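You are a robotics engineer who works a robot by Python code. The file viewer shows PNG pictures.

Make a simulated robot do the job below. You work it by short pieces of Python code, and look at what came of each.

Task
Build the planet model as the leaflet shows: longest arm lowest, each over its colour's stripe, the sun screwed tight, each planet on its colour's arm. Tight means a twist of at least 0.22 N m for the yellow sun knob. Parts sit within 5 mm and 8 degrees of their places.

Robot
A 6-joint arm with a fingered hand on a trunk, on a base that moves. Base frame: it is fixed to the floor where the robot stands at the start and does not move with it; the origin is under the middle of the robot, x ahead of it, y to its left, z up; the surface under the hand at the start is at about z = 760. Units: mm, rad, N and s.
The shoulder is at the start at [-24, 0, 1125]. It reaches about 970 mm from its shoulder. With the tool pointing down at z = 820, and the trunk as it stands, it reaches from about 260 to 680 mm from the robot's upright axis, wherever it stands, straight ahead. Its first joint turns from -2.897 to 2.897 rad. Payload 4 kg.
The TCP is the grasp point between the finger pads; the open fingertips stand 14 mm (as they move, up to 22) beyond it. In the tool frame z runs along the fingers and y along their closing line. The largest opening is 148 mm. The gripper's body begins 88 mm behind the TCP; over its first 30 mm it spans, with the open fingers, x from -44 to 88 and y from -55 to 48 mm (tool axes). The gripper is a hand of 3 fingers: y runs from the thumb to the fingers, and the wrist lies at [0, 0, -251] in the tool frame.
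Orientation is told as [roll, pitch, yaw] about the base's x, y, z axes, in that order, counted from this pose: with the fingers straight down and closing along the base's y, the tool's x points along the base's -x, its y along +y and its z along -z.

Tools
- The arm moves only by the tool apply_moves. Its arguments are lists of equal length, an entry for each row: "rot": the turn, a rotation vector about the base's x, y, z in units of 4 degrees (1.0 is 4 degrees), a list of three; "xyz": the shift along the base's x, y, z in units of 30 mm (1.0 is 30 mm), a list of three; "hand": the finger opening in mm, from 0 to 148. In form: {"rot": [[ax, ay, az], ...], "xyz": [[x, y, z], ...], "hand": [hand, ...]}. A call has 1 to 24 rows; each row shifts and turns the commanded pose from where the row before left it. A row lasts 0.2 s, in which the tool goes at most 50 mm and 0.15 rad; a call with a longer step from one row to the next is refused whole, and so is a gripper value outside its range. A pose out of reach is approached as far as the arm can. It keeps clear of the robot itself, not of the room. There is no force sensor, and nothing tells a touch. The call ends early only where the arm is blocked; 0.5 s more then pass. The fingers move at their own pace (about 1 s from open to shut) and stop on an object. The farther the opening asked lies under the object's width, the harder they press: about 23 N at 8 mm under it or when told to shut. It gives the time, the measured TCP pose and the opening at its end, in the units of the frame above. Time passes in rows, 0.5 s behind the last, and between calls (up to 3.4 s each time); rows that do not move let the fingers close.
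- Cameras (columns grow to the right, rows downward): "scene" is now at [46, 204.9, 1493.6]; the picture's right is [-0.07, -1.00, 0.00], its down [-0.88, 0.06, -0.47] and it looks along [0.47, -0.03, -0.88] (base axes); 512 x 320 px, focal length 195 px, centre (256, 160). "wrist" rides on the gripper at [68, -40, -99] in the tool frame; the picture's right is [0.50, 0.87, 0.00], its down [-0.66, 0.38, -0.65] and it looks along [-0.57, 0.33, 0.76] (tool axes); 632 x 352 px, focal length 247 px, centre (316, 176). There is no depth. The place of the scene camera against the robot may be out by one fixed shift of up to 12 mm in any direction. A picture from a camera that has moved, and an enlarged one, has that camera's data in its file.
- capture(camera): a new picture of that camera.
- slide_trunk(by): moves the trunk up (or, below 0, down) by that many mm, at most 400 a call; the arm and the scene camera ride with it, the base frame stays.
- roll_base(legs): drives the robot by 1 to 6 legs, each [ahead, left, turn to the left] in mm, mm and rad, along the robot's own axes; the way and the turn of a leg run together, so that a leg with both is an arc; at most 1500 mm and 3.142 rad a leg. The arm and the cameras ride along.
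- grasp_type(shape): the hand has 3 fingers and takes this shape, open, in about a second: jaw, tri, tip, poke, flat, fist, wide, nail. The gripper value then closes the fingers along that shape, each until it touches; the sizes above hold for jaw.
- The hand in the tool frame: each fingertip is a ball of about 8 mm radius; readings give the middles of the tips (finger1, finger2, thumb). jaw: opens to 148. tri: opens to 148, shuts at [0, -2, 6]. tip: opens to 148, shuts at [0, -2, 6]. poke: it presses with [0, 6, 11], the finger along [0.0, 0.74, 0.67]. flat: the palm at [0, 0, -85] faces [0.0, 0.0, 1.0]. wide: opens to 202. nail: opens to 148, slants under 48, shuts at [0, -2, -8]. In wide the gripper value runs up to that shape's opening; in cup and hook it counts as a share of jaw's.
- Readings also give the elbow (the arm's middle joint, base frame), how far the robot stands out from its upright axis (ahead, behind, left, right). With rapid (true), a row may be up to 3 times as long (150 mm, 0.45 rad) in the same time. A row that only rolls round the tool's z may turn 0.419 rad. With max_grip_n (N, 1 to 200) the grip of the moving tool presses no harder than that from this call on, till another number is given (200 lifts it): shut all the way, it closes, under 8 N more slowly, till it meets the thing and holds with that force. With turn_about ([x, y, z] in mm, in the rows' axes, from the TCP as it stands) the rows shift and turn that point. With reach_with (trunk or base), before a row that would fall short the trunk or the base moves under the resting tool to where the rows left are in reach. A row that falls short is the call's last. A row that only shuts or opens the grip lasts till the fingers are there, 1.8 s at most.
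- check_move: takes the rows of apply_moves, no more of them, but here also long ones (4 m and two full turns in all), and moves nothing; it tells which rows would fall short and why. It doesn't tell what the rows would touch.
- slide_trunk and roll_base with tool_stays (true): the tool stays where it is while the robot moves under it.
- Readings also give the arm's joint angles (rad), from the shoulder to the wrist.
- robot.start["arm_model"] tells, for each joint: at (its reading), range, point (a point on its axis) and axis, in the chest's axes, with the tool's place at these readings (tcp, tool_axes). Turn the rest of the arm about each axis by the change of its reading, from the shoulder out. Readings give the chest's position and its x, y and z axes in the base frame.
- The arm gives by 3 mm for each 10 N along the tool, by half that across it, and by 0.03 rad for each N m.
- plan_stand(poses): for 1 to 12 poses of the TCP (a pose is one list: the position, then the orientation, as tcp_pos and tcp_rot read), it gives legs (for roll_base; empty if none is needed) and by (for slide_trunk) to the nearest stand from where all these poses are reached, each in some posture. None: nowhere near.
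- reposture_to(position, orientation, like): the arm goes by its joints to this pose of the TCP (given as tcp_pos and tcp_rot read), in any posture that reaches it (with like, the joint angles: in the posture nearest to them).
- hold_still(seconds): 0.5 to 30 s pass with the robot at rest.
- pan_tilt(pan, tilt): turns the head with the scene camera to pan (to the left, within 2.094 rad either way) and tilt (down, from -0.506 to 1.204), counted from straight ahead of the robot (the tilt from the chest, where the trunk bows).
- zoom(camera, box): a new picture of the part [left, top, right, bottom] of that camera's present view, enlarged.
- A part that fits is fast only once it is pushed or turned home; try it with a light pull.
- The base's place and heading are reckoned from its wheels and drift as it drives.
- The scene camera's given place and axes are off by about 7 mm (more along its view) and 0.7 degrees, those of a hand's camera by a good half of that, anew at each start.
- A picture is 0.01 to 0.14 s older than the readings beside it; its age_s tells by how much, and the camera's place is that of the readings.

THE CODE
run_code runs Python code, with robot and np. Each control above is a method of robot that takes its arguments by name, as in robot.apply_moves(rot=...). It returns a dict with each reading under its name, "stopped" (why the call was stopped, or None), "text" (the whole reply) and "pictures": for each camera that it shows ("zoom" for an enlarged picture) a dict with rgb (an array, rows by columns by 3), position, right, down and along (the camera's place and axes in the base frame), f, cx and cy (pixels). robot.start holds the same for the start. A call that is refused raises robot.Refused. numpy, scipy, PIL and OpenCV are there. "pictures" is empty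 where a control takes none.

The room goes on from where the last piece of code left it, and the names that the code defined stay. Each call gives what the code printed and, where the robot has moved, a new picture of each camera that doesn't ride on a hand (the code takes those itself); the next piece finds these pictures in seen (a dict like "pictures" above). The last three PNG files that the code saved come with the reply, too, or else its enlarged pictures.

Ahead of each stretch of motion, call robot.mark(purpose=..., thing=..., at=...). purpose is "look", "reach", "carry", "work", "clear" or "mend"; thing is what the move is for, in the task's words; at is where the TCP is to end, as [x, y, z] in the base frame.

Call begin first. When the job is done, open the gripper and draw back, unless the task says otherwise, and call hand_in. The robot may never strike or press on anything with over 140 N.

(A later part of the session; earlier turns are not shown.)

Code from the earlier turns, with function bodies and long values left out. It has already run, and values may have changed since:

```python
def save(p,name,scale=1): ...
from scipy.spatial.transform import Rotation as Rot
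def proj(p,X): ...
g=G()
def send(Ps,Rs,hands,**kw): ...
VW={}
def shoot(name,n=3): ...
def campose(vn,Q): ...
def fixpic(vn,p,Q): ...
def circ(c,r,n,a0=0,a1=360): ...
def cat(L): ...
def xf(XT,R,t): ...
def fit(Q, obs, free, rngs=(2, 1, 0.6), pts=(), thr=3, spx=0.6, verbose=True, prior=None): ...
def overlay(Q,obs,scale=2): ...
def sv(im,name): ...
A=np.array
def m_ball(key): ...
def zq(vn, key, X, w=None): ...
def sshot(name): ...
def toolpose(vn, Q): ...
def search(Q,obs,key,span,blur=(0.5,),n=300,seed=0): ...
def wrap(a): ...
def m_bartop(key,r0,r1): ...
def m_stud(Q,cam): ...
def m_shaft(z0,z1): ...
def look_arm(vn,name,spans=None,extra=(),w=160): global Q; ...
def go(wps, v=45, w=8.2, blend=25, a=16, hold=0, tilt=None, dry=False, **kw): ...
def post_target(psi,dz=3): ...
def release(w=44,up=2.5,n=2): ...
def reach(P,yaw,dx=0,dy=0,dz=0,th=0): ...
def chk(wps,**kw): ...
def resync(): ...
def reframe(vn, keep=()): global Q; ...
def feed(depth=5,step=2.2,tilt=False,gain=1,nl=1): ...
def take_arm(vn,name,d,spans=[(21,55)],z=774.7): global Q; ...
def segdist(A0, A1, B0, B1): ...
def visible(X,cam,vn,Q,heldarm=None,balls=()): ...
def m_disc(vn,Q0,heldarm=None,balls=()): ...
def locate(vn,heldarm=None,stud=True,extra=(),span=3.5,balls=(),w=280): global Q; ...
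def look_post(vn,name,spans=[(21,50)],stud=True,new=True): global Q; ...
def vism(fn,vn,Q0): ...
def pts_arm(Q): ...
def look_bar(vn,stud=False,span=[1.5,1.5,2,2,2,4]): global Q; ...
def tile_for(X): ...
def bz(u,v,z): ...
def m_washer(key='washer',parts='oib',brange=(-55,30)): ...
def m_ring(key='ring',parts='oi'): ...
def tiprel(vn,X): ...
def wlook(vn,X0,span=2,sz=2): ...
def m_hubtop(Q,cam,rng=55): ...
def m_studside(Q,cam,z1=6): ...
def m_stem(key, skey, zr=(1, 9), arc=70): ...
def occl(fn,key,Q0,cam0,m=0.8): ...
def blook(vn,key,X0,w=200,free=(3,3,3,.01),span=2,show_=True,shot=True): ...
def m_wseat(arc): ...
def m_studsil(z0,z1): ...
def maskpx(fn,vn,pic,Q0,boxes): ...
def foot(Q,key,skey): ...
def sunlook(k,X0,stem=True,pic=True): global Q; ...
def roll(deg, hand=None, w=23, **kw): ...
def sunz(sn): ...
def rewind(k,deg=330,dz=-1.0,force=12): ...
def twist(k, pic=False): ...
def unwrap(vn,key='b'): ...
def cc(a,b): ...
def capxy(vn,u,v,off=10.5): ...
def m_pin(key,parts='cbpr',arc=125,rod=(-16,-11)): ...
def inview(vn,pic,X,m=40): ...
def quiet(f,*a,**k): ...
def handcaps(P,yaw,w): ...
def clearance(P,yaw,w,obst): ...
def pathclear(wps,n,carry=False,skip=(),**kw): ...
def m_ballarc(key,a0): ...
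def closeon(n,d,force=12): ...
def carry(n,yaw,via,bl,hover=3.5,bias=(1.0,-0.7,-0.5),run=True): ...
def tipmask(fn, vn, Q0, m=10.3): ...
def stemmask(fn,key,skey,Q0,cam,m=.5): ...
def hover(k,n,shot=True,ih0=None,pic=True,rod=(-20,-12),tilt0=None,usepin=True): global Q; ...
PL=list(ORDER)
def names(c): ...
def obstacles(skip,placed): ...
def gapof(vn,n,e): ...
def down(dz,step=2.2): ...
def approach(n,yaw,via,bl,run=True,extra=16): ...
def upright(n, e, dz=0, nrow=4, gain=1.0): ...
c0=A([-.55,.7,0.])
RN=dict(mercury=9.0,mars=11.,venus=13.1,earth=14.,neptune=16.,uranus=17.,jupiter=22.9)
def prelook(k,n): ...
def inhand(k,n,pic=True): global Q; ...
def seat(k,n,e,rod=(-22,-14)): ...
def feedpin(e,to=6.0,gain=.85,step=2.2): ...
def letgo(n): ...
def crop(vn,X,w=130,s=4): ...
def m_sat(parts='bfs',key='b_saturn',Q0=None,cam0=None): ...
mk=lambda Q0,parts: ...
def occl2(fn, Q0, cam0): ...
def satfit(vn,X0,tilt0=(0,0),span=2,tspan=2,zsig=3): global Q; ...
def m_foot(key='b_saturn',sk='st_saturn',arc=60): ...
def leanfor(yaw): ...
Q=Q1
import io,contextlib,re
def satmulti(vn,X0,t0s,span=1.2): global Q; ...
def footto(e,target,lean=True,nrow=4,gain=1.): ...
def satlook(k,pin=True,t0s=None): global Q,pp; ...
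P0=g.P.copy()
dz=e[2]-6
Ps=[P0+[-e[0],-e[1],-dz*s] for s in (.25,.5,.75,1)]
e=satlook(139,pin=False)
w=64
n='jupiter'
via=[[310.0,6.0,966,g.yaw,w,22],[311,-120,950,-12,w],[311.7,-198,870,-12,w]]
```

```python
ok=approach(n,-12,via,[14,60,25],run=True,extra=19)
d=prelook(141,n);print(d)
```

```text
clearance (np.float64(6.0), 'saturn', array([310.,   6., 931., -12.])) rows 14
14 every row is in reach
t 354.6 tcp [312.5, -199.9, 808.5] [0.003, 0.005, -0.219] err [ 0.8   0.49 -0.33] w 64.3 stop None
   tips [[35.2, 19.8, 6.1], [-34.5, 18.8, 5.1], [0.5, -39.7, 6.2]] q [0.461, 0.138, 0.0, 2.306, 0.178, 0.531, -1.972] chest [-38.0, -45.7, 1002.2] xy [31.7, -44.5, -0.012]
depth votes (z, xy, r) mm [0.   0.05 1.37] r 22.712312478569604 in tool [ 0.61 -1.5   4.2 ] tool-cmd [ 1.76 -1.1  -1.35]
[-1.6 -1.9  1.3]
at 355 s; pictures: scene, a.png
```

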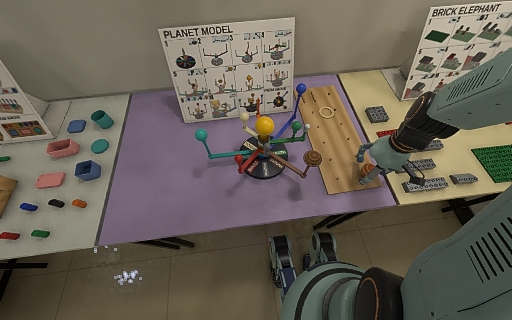

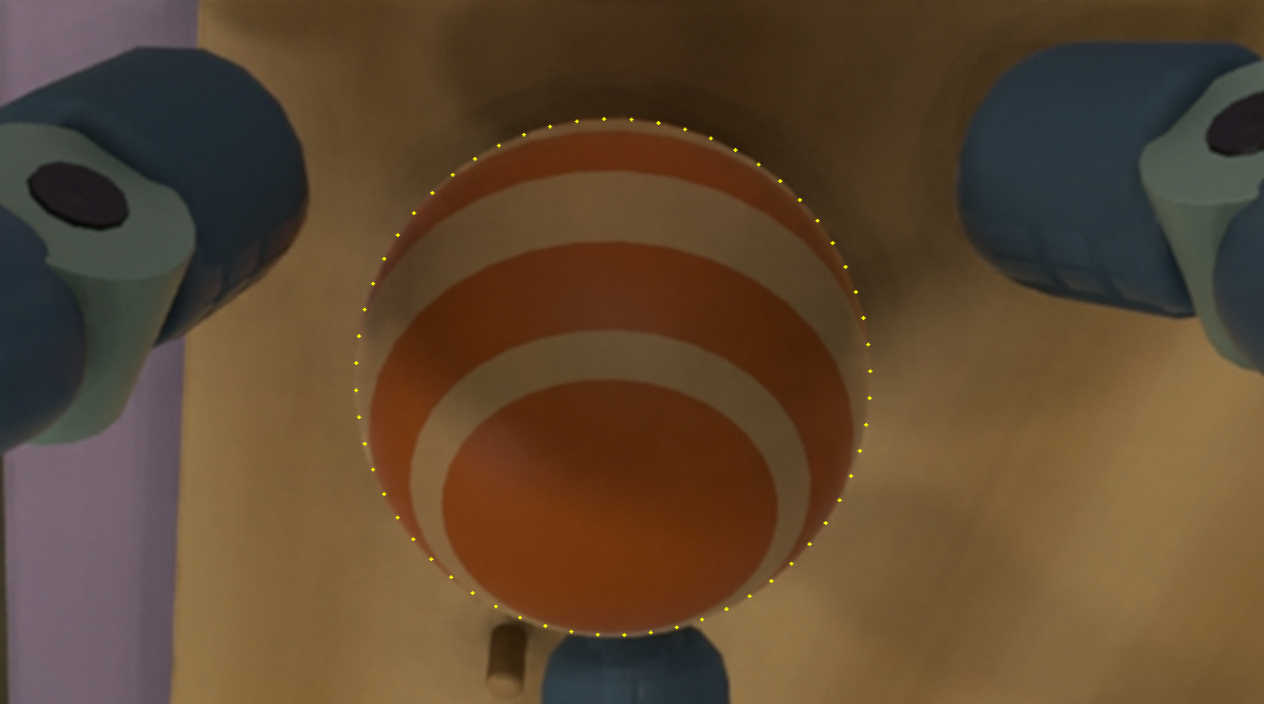

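```python
print(RN,{k:Q.get('st_'+k) for k in PL},Q['b_jupiter'])
def m_jup(Q0,cam0,key='b_jupiter',ball=True):
    def geo(Q,cam):
        b=Q[key];r=b[3];R=Rot.from_rotvec(np.radians([b[4],b[5],0])).as_matrix()
        X,T=xf(cat([circ([0,0,r*np.sin(np.radians(a))],r*np.cos(np.radians(a)),60) for a in Q['jup']]),R,A(b[:3]))[:2];Xb,Tb=m_ball(key)(Q,cam)[:2];return np.vstack([X,Xb]),np.vstack([T,Tb])
    X,T=geo(Q0,cam0);b=Q0[key];c=A(b[:3]);d=X-cam0;d/=np.linalg.norm(d,axis=1)[:,None];idx=np.arange(len(X));st=idx<60*len(Q0['jup']);nn=(X-c)/b[3]
    ok=(st&((nn*d).sum(1)<-.4))|(~st&ball)
    return lambda Q,cam:geo(Q,cam)+(ok,)
vn='v141';cw=campose(vn,Q)[0];P,R=toolpose(vn,Q);Xc=P+R@g.pre
pj=zq(vn,'j',Xc,200)
Q['b_jupiter']=np.r_[Xc,22.71,0,0]
# stripe latitudes from the picture: trace the centre line
pf=fixpic(vn,pj,Q);az=np.arctan2(cw[1]-Xc[1],cw[0]-Xc[0]);lat=np.arange(-20,88,.25)
pts=A([Xc+22.71*A([np.cos(az)*np.cos(np.radians(a)),np.sin(az)*np.cos(np.radians(a)),np.sin(np.radians(a))]) for a in lat]);uv=A([proj(pf,x) for x in pts])
from scipy.ndimage import map_coordinates,gaussian_filter1d
im=pj['rgb'].astype(float);v=map_coordinates(im[...,1]/im[...,0].clip(1),[uv[:,1],uv[:,0]],order=1);gv=np.abs(gaussian_filter1d(v,3,order=1))
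from scipy.signal import find_peaks
pk=find_peaks(gv,height=gv.max()*.3,distance=12)[0];print(lat[pk])
Q['jup']=lat[pk][-4:].astype(float)
mk=lambda Q0:[(vn,pj,tipmask(m_jup(Q0,cw),vn,Q0))]
Q=fit(Q,mk(Q),{'b_jupiter':[2,2,.01,1,.001,.001],'jup':[3]*4},rngs=(1.5,1,.5))
sv(overlay(Q,mk(Q)),'a.png')
Q2=fit(Q,mk(Q),{'b_jupiter':[2,2,.01,1,3,3],'jup':[3]*4},rngs=(1,.5))
```

```text
{'mercury': 9.0, 'mars': 11.0, 'venus': 13.1, 'earth': 14.0, 'neptune': 16.0, 'uranus': 17.0, 'jupiter': 22.9} {'moon': array([ 6.42, 17.17]), 'mars': array([ 6.42, 21.38]), 'earth': array([ 6.42, 24.89]), 'venus': array([ 6.42, 23.98]), 'mercury': array([ 6.42, 18.81]), 'neptune': array([ 6.42, 27.11]), 'uranus': array([ 6.42, 28.25]), 'saturn': array([ 6.42, 30.09]), 'jupiter': array([ 6.42, 34.28])} [ 312.   -201.39  803.53   22.9 ]
[-9.75  7.75 26.5  44.75 54.  ]
Traceback (most recent call last):
  File "code205", line 21, in <module>
    Q=fit(Q,mk(Q),{'b_jupiter':[2,2,.01,1,.001,.001],'jup':[3]*4},rngs=(1.5,1,.5))
TypeError: 'dict' object is not callable
at 355 s; pictures: 1166_zoom.png
```

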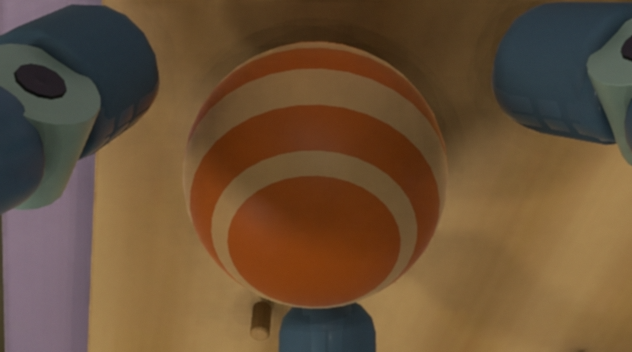

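```python
import types
G_=globals()
def names(co):
    s=set(co.co_names)
    for c in co.co_consts:
        if isinstance(c,types.CodeType): s|=names(c)
    return s
for k_,f_ in list(G_.items()):
    if isinstance(f_,types.FunctionType) and f_.__globals__ is G_:
        hit=names(f_.__code__)&{'pj','pf','pk','gv','im','uv','lat','pts','az','v','mk','cw','Xc','tl','res','ft','obp','ps','via','ok'}
        if hit: print(k_,hit)
print(type(fit),type(tipmask),type(m_ball))
import linecache
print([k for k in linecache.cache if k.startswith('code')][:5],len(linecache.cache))
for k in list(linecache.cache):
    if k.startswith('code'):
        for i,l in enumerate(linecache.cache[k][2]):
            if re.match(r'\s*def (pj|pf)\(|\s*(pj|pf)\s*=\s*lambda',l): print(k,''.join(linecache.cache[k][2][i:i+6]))
```

```text
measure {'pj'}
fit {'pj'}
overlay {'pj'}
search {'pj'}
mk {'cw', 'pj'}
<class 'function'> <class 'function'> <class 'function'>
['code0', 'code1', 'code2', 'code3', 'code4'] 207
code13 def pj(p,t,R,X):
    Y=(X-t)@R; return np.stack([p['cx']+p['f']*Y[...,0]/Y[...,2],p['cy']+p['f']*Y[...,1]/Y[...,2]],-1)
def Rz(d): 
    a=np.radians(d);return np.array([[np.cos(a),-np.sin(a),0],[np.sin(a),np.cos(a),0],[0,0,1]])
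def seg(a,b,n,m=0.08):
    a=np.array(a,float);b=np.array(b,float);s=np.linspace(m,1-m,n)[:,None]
at 355 s; pictures: none, as the robot has not moved
```

```python
picj=pj
def pj(p,t,R,X):
    Y=(X-t)@R; return np.stack([p['cx']+p['f']*Y[...,0]/Y[...,2],p['cy']+p['f']*Y[...,1]/Y[...,2]],-1)
mkj=lambda Q0:[(vn,picj,tipmask(m_jup(Q0,cw),vn,Q0))]
Q=fit(Q,mkj(Q),{'b_jupiter':[2,2,.01,1,.001,.001],'jup':[3]*4},rngs=(1.5,1,.5))
sv(overlay(Q,mkj(Q)),'a.png')
Q2=fit(Q,mkj(Q),{'b_jupiter':[2,2,.01,1,3,3],'jup':[3]*4},rngs=(1,.5))
```

```text
fit: [(165, 0.15)]
   b_jupiter [ 312.63 -202.81  803.28   22.79   -0.      0.  ] +- [0.05 0.03 0.01 0.03 0.   0.  ]
   jup [ 8.16 26.76 44.57 53.93] +- [0.3  0.18 0.13 0.11]
fit: [(165, 0.13)]
   b_jupiter [ 312.56 -202.81  803.28   22.74   -0.04    0.34] +- [0.06 0.05 0.01 0.04 0.18 0.26]
   jup [ 7.92 26.53 44.38 53.77] +- [0.35 0.25 0.2  0.17]
at 355 s; pictures: a.png
```

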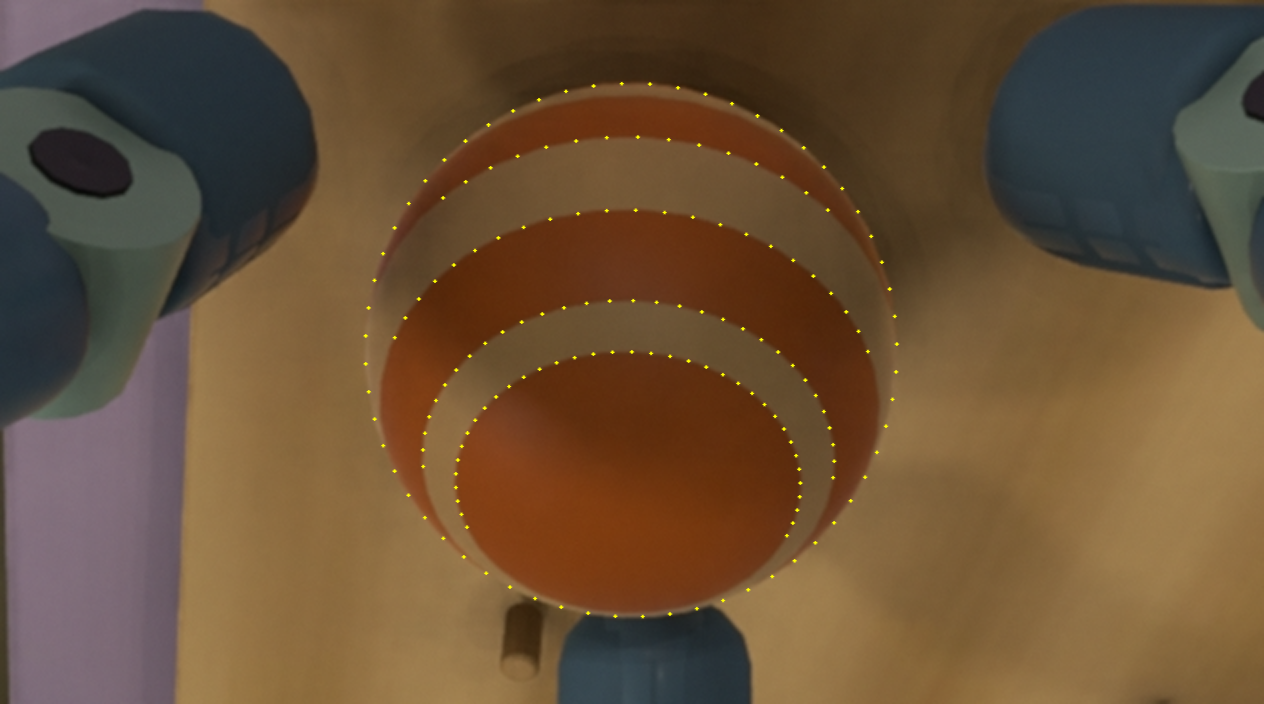

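```python
b=Q['b_jupiter'];X23=cw+(b[:3]-cw)*22.95/b[3];ih=R.T@(X23-P);print(X23,ih,c0)
d=R@(ih-c0-A([0,0,5.5]));print(d)
RN['jupiter']=22.95;Q['b_jupiter']=np.r_[X23,22.95,0,0];Q['st_jupiter']=A([6.42,34.1])
closeon(n,d*[.7,.7,.7],force=13)
def juplook(k,ih0=None,span=1.2,tspan=3):
    global Q
    vn='v%d'%k
    if vn not in VW: shoot(vn,0);Q['n_'+vn]=np.zeros(6)
    P,R=toolpose(vn,Q);cw=campose(vn,Q)[0];key='b_jupiter'
    Q[key]=np.r_[P+R@A(g.ih if ih0 is None else ih0),RN['jupiter'],g.tilt];p=zq(vn,'j',Q[key][:3],200)
    mk=lambda Q0:[(vn,p,tipmask(m_jup(Q0,cw),vn,Q0))]
    Q=search(Q,mk(Q),key,[span,span,span,.001,tspan,tspan],blur=(3,1),n=1200)
    Q=quiet(fit,Q,mk(Q),{key:[3,3,3,.001,5,5]},rngs=(2,1,.6));Q=fit(Q,mk(Q),{key:[3,3,3,.001,5,5]},rngs=(1,.6))
    g.ih=R.T@(Q[key][:3]-P);g.tilt=Q[key][4:].copy();print('in tool',g.ih,'tilt',g.tilt,'tool-cmd',P-g.P);sv(overlay(Q,mk(Q)),'a.png')
g.tilt=np.zeros(2);juplook(142,[-.5,.7,5.0])
```

```text
[ 313.17 -202.66  802.49] [ 0.   -1.21  4.99] [-0.55  0.7   0.  ]
[-0.96 -1.75  0.51]
t 356.0 tcp [312.1, -199.9, 809.3] [0.003, 0.005, -0.219] err [1.07 1.72 0.12] w 42.2 stop None
   tips [[24.1, 14.0, 4.5], [-23.8, 14.2, 5.1], [0.1, -27.5, 5.1]] q [0.464, 0.134, 0.0, 2.307, 0.18, 0.532, -1.977] chest [-37.9, -45.7, 1002.2] xy [31.7, -44.5, -0.012]
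fit: [(147, 0.12)]
   b_jupiter [ 313.4  -199.47  803.97   22.95   -2.47   -0.35] +- [0.1  0.07 0.15 0.   0.2  0.15]
in tool [-0.04  1.3   4.48] tilt [-2.47 -0.35] tool-cmd [ 2.07  0.87 -0.74]
at 356 s; pictures: scene, a.png
```

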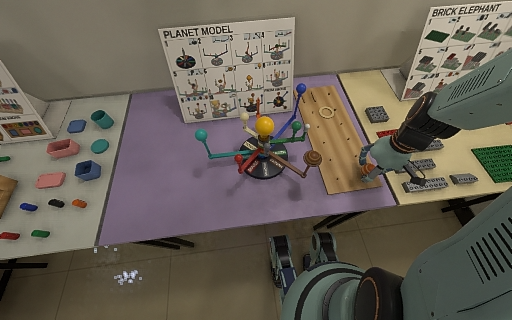

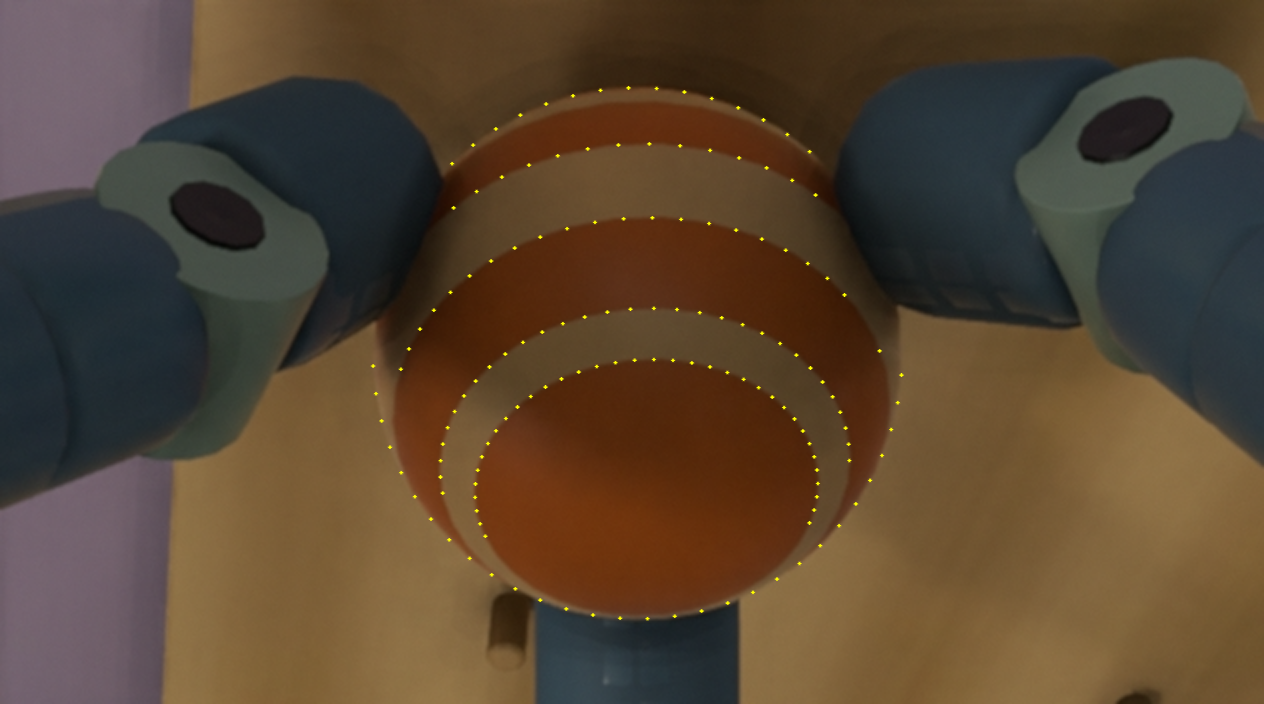

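```python
via=[[335,-172,915,-12],[450,-20,995,-12],[541,117,985,-12]]
ok=carry(n,-12,via,[45,70,15],hover=6,bias=(1.0,-0.7,-0.8),run=False)
```

```text
clearance (np.float64(37.5), 'moon', array([442., -29., 984., -12.])) rows 19
19 every row is in reach
at 356 s; pictures: scene
```

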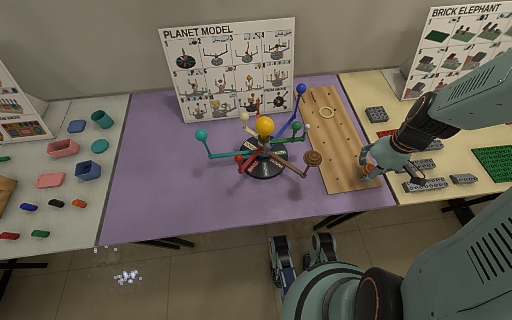

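```python
sshot('s142');Q['n_s142']=np.zeros(6)
p1=zq('s142','pin',Q['p_jupiter']+[0,0,0],40)
sv(overlay(Q,[('s142',p1,m_pin('p_jupiter',rod=(-30,-12)))]),'a.png')
p2=zq('s142','sat',Q['p_saturn']+[0,0,20],50);Q['b_saturn']=np.r_[Q['p_saturn']+[0,0,30.1],18.99,0,0]
cs=campose('s142',Q)[0]
sv(overlay(Q,[('s142',p2,m_sat('bfs',Q0=Q,cam0=cs))]),'b.png')
```

```text
at 356 s; pictures: a.png, b.png
```

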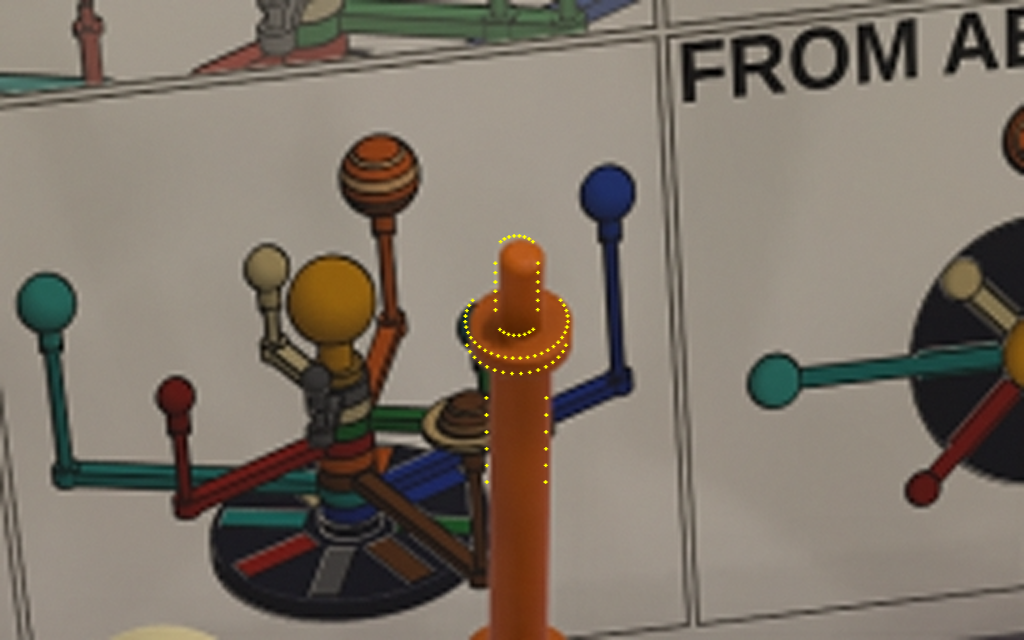

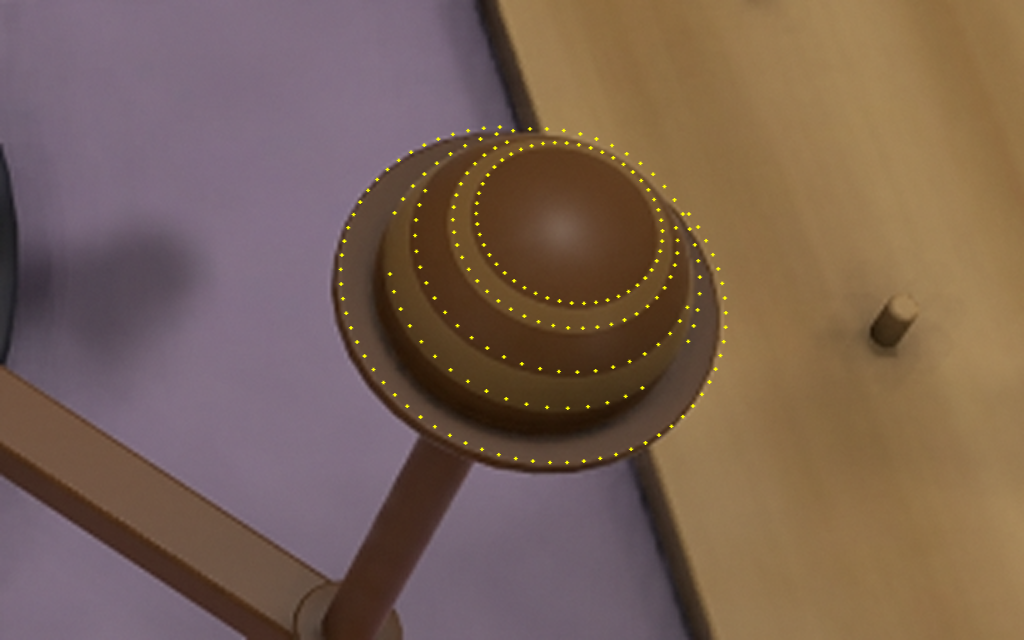

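```python
ok=carry(n,-12,via,[45,70,15],hover=5,bias=(1.0,-0.7,-0.8))
def juphover(k,rod=(-24,-12),parts='cbr',arc=80,pin=True):
    global Q
    juplook(k);vn='v%d'%k;cw=campose(vn,Q)[0]
    pp=zq(vn,'pin',Q['p_jupiter']+[0,0,-3],105)
    mk=lambda Q0:[(vn,pp,tipmask(occl(m_pin('p_jupiter',parts=parts,rod=rod,arc=arc),'b_jupiter',Q0,cw,.4),vn,Q0))]
    if pin:
        Q=search(Q,mk(Q),'p_jupiter',[2,2,.05]);Q['p_jupiter'][2]=895.0;Q=fit(Q,mk(Q),{'p_jupiter':[2,2,.5]},rngs=(1.5,1,.5))
    sv(overlay(Q,mk(Q)),'b.png')
    e=foot(Q,'b_jupiter','st_jupiter')-Q['p_jupiter'];print('foot-collar',e);return e
e=juphover(143)
```

```text
clearance (np.float64(37.6), 'moon', array([443., -28., 984., -12.])) rows 19
19 every row is in reach
t 360.2 tcp [543.9, 127.6, 950.6] [0.003, 0.005, -0.219] err [-0.31  3.23 -0.6 ] w 42.2 stop None
   tips [[24.1, 14.0, 4.5], [-23.8, 14.2, 5.1], [0.1, -27.5, 5.1]] q [-0.34, 0.407, 0.0, 1.33, -0.066, 1.22, -1.007] chest [-37.8, -45.7, 1002.2] xy [31.7, -44.5, -0.012]
fit: [(148, 0.15)]
   b_jupiter [543.76 127.05 945.77  22.95  -1.97  -0.64] +- [0.11 0.07 0.14 0.   0.21 0.16]
in tool [-0.2   1.39  4.43] tilt [-1.97 -0.64] tool-cmd [-0.93  1.34 -1.  ]
fit: [(57, 0.43)]
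   p_jupiter [543.76 124.04 895.21] +- [0.21 0.06 0.48]
foot-collar [ 0.38  1.83 16.48]
at 360 s; pictures: scene, a.png, b.png
```

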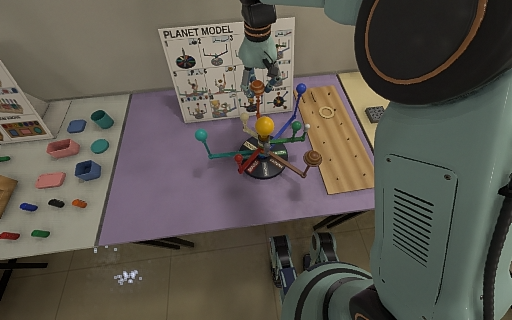

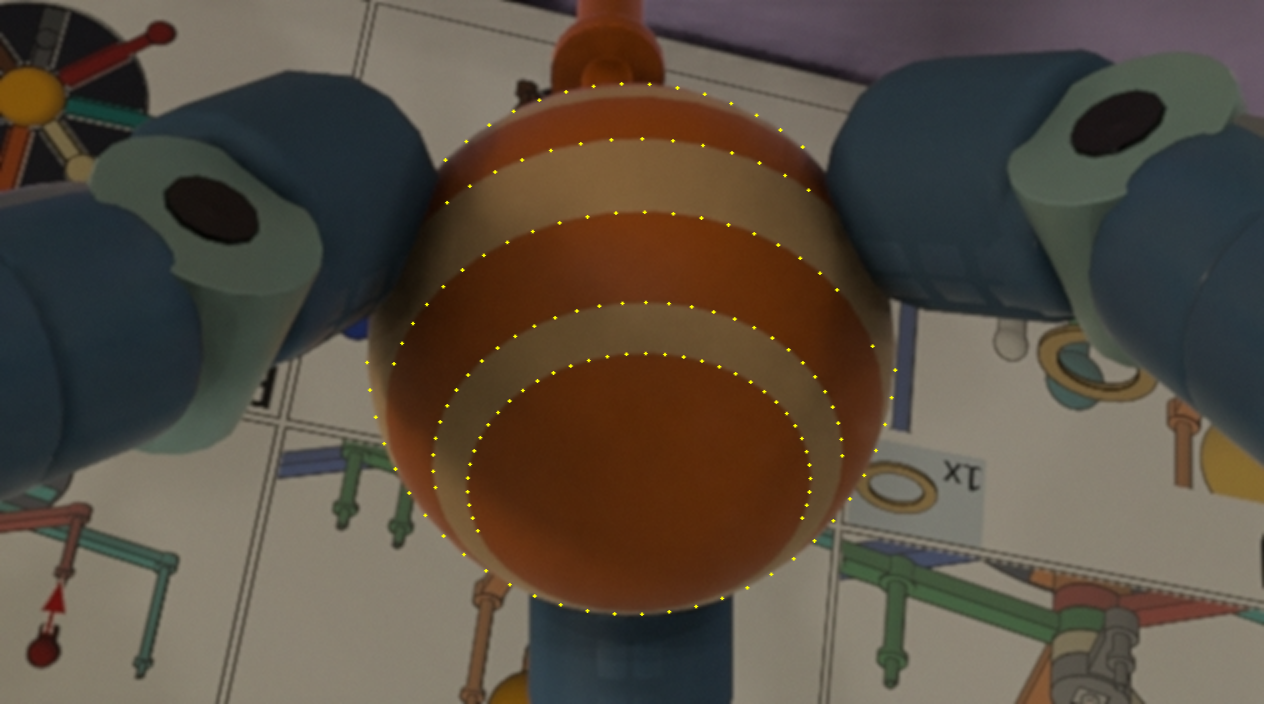

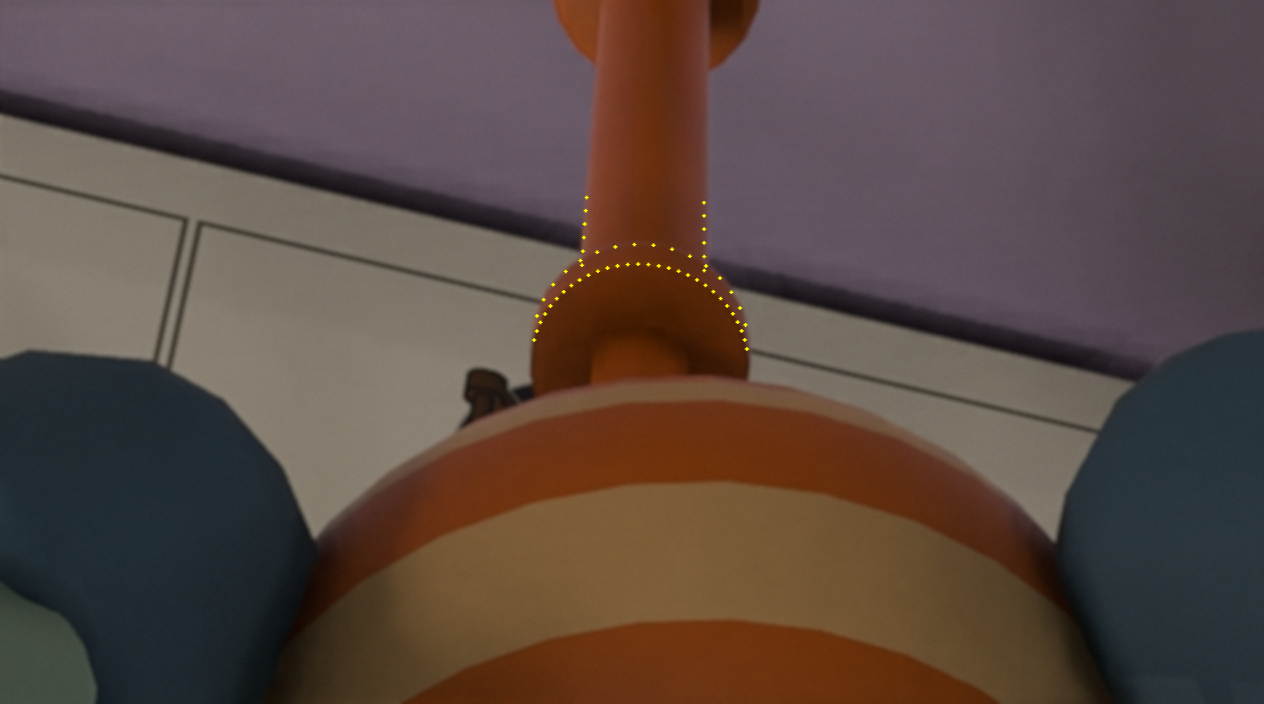

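```python
sshot('s143');Q['n_s143']=np.zeros(6)
p1=zq('s143','pin',Q['p_jupiter']+[0,0,25],50);cs=campose('s143',Q)[0]
Q3=dict(Q);ob1=[('s143',p1,m_pin('p_jupiter',parts='cbr',rod=(-30,-12)))];Q3=search(Q3,ob1,'p_jupiter',[2,2,.01]);Q3=fit(Q3,ob1,{'p_jupiter':[2,2,.01]},rngs=(1.5,1,.5))
ob2=[('s143',p1,m_jup(Q3,cs))];Q3=search(Q3,ob2,'b_jupiter',[2,2,.01,.001,.01,.01]);Q3=fit(Q3,ob2,{'b_jupiter':[2,2,.01,.3,2,2]},rngs=(1.5,1,.5))
print(foot(Q3,'b_jupiter','st_jupiter')-Q3['p_jupiter'])
sv(overlay(Q3,ob1+ob2+[('s143',p1,m_foot('b_jupiter','st_jupiter',85))]),'a.png')
```

```text
fit: [(57, 0.41)]
   p_jupiter [544.36 123.19 895.21] +- [0.12 0.08 0.01]
fit: [(161, 0.16)]
   b_jupiter [543.22 126.45 945.77  22.81  -1.8   -0.38] +- [0.11 0.08 0.01 0.05 0.25 0.25]
[-0.91  2.19 16.47]
at 360 s; pictures: a.png
```

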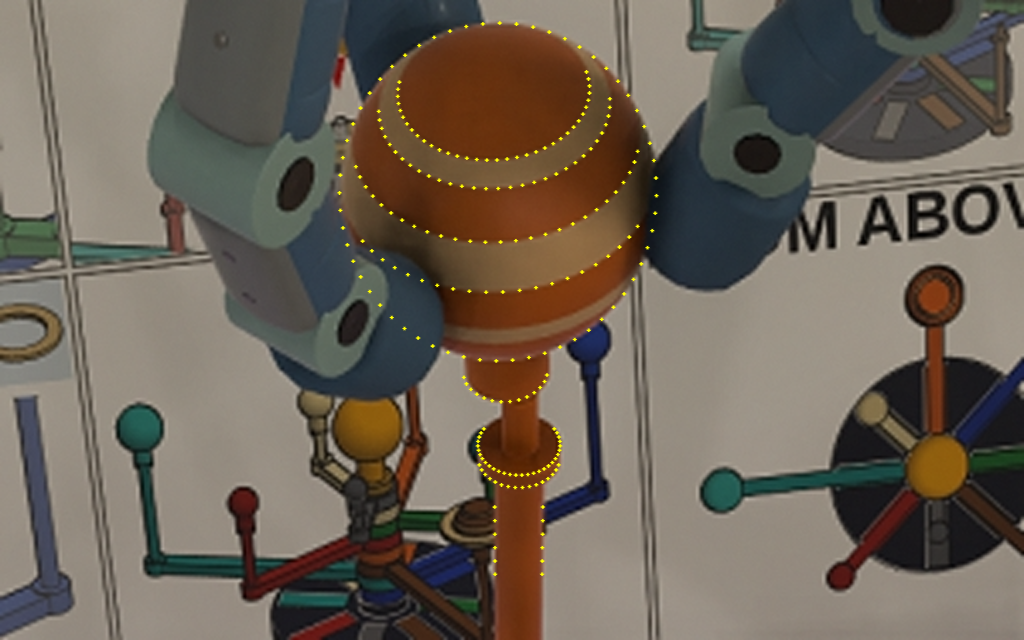

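```python
vn='v143';cw=campose(vn,Q)[0]
ppw=VW[vn]['z']['pin'];pjw=VW[vn]['z']['j']
ow=[(vn,ppw,tipmask(occl(m_pin('p_jupiter',parts='cbr',rod=(-40,-12),arc=110),'b_jupiter',Q,cw,.4),vn,Q))]
Q4=fit(Q,ow,{'p_jupiter':[3,3,4]},rngs=(1,.5,.4));print('wrist only, z free',foot(Q4,'b_jupiter','st_jupiter')-Q4['p_jupiter'])
Q5=dict(Q)
Q5=search(Q5,ob1+ob2,'n_s143',[2,2,2,.001,.001,.001])
allob=ow+[(vn,pjw,tipmask(m_jup(Q,cw),vn,Q))]+ob1+ob2+[('s143',p1,m_foot('b_jupiter','st_jupiter',85))]
Q5=fit(Q5,allob,{'p_jupiter':[3,3,4],'b_jupiter':[2,2,2,.05,2,2],'n_s143':[2,2,2,.001,.001,.001],'st_jupiter':[.01,.5]},rngs=(1.5,1,.5,.4))
print('joint',foot(Q5,'b_jupiter','st_jupiter')-Q5['p_jupiter'])
sv(overlay(Q5,allob[:1]),'a.png');sv(overlay(Q5,allob[2:]),'b.png')
```

```text
fit: [(54, 0.37)]
   p_jupiter [543.09 123.89 896.76] +- [0.52 0.13 1.18]
wrist only, z free [ 1.05  1.99 14.93]
fit: [(54, 0.41), (146, 0.12), (55, 0.36), (161, 0.16), (14, 0.24)]
   p_jupiter [543.07 123.89 896.82] +- [0.18 0.05 0.39]
   b_jupiter [543.64 126.99 945.9   22.92  -2.07  -0.56] +- [0.17 0.06 0.25 0.04 0.13 0.13]
   n_s143 [-0.67  0.43 -1.97  0.    0.   -0.  ] +- [0.08 0.44 1.12 0.   0.   0.  ]
   st_jupiter [ 6.42 34.4 ] +- [0.01 0.22]
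joint [ 0.91  1.85 14.71]
at 360 s; pictures: a.png, b.png
```

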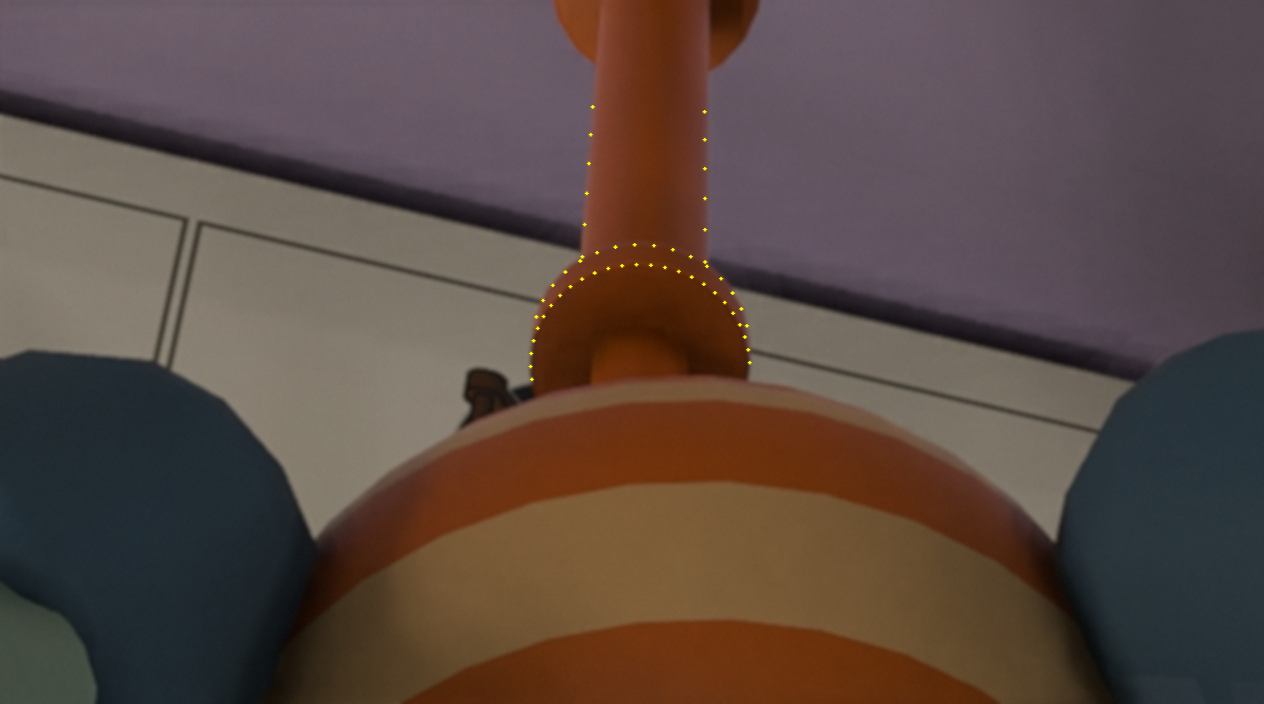

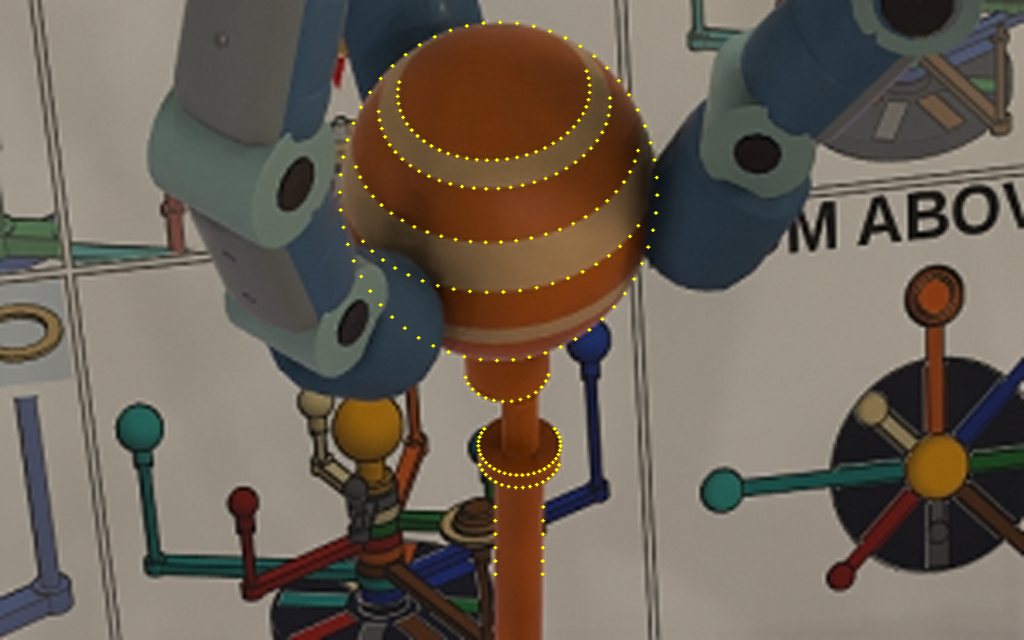

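```python
Q=Q5;e=foot(Q,'b_jupiter','st_jupiter')-Q['p_jupiter'];g.tilt=A([-2.25,-0.55])
feedpin(e,6.0,gain=.9)
def jupboth(k):
    global Q
    juplook(k);vn='v%d'%k;sn='s%d'%k;sshot(sn);Q['n_'+sn]=Q['n_s143'].copy();cs=campose(sn,Q)[0]
    p1=zq(sn,'pin',Q['p_jupiter']+[0,0,22],50)
    Q3=dict(Q);ob1=[(sn,p1,m_pin('p_jupiter',parts='cbr',rod=(-30,-12),arc=85))];Q3=search(Q3,ob1,'p_jupiter',[1.5,1.5,.01]);Q3=fit(Q3,ob1,{'p_jupiter':[2,2,.01]},rngs=(1.5,1,.5))
    ob2=[(sn,p1,m_jup(Q3,cs))];Q3=search(Q3,ob2,'b_jupiter',[2,2,.01,.001,.01,.01]);Q3=fit(Q3,ob2,{'b_jupiter':[2,2,.01,.3,2,2]},rngs=(1.5,1,.5))
    e=foot(Q3,'b_jupiter','st_jupiter')-Q3['p_jupiter'];print('scene e',e)
    sv(overlay(Q3,ob1+ob2),'b.png');save(zq(sn,'pin2',Q['p_jupiter']+[0,0,6],25),'c.png',2);return e
e=jupboth(144)
```

```text
t 361.8 tcp [543.9, 122.4, 942.3] [0.032, 0.015, -0.215] err [ 0.13  1.22 -0.19] w 42.2 stop None
   tips [[24.1, 14.0, 4.5], [-23.8, 14.2, 5.1], [0.1, -27.5, 5.1]] q [-0.316, 0.407, 0.0, 1.353, -0.026, 1.192, -1.045] chest [-37.8, -45.6, 1002.2] xy [31.7, -44.5, -0.012]
fit: [(147, 0.16)]
   b_jupiter [544.28 122.65 936.88  22.95  -0.42  -0.27] +- [0.11 0.07 0.14 0.   0.2  0.17]
in tool [-0.23  1.28  4.39] tilt [-0.42 -0.27] tool-cmd [ 0.05  0.11 -1.26]
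fit: [(57, 0.21)]
   p_jupiter [543.05 122.94 896.82] +- [0.1  0.08 0.01]
fit: [(157, 0.13)]
   b_jupiter [545.34 122.86 936.88  22.98   0.32   0.11] +- [0.11 0.09 0.01 0.05 0.27 0.24]
scene e [2.23 0.11 5.66]
at 362 s; pictures: scene, a.png, b.png, c.png
```

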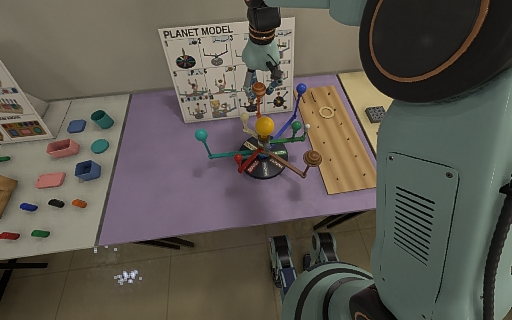

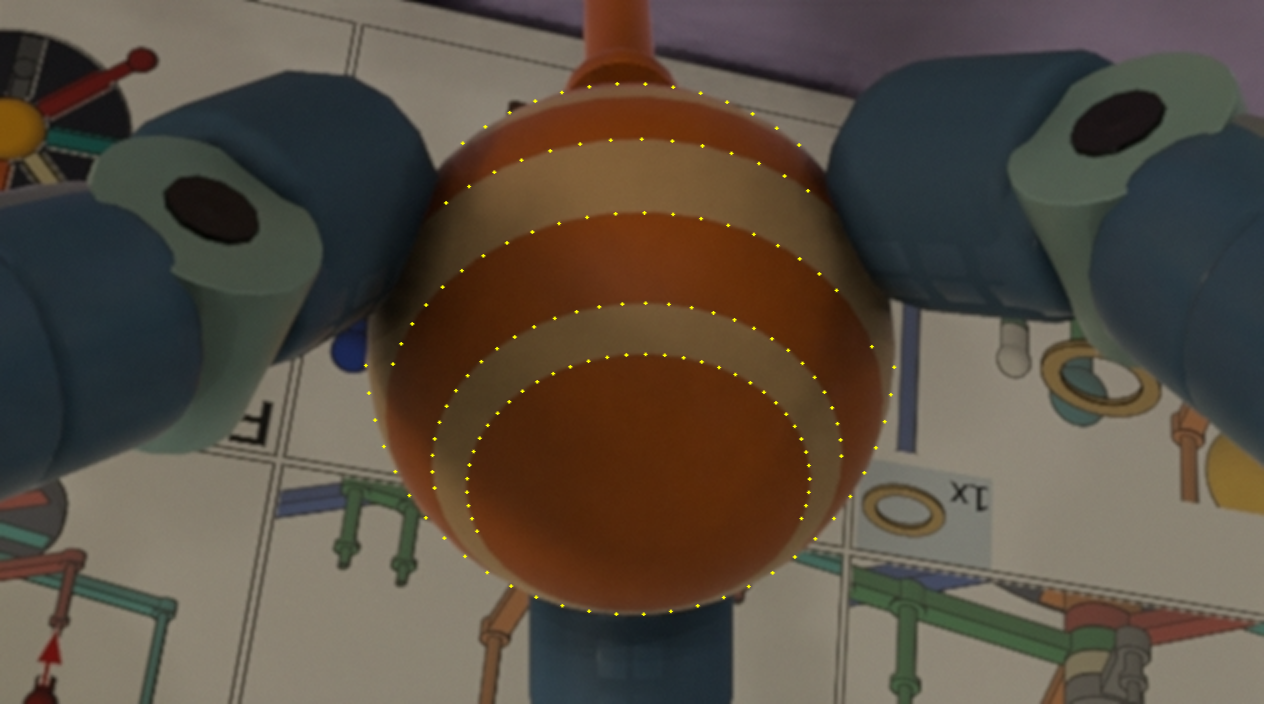

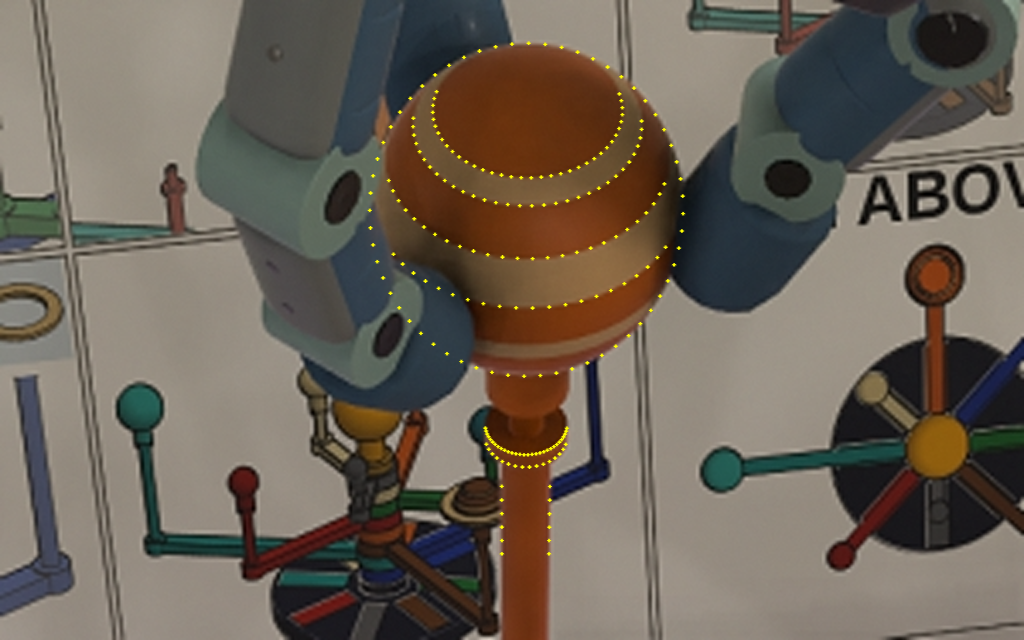

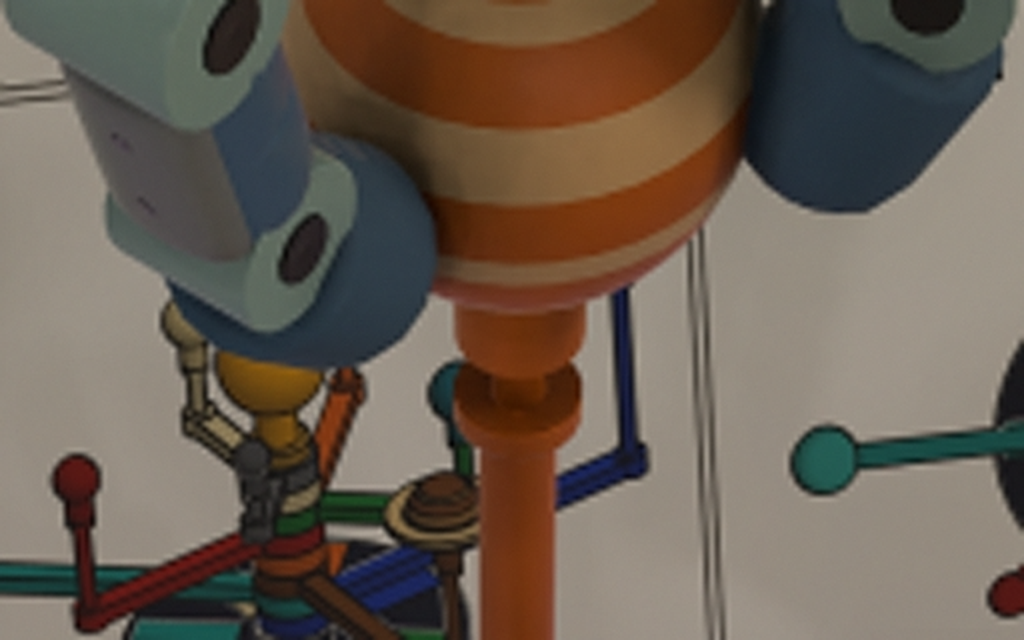

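```python
robot.mark(purpose='work',thing='jupiter planet',at=[float(g.P[0]),float(g.P[1]),float(g.P[2]-7.5)])
down(7.5+2.0)
e=jupboth(145)
```

```text
t 363.1 tcp [543.8, 121.6, 933.8] [0.035, 0.016, -0.217] err [0.03 0.42 0.81] w 42.3 stop None
   tips [[24.1, 14.0, 4.5], [-23.8, 14.2, 5.1], [0.1, -27.5, 5.1]] q [-0.316, 0.41, 0.0, 1.37, -0.026, 1.169, -1.045] chest [-38.0, -45.8, 1002.2] xy [31.7, -44.5, -0.012]
fit: [(149, 0.19)]
   b_jupiter [544.49 122.08 930.03  22.95  -0.21  -0.57] +- [0.1  0.07 0.14 0.   0.2  0.16]
in tool [-0.43  1.33  4.05] tilt [-0.21 -0.57] tool-cmd [ 0.04 -0.45  1.05]
fit: [(45, 0.4)]
   p_jupiter [540.06 123.22 896.82] +- [0.15 0.09 0.01]
fit: [(157, 0.14)]
   b_jupiter [543.85 122.88 930.03  22.92   0.49  -0.12] +- [0.11 0.09 0.01 0.05 0.27 0.25]
scene e [ 3.86 -0.04 -1.19]
at 363 s; pictures: scene, a.png, b.png, c.png
```

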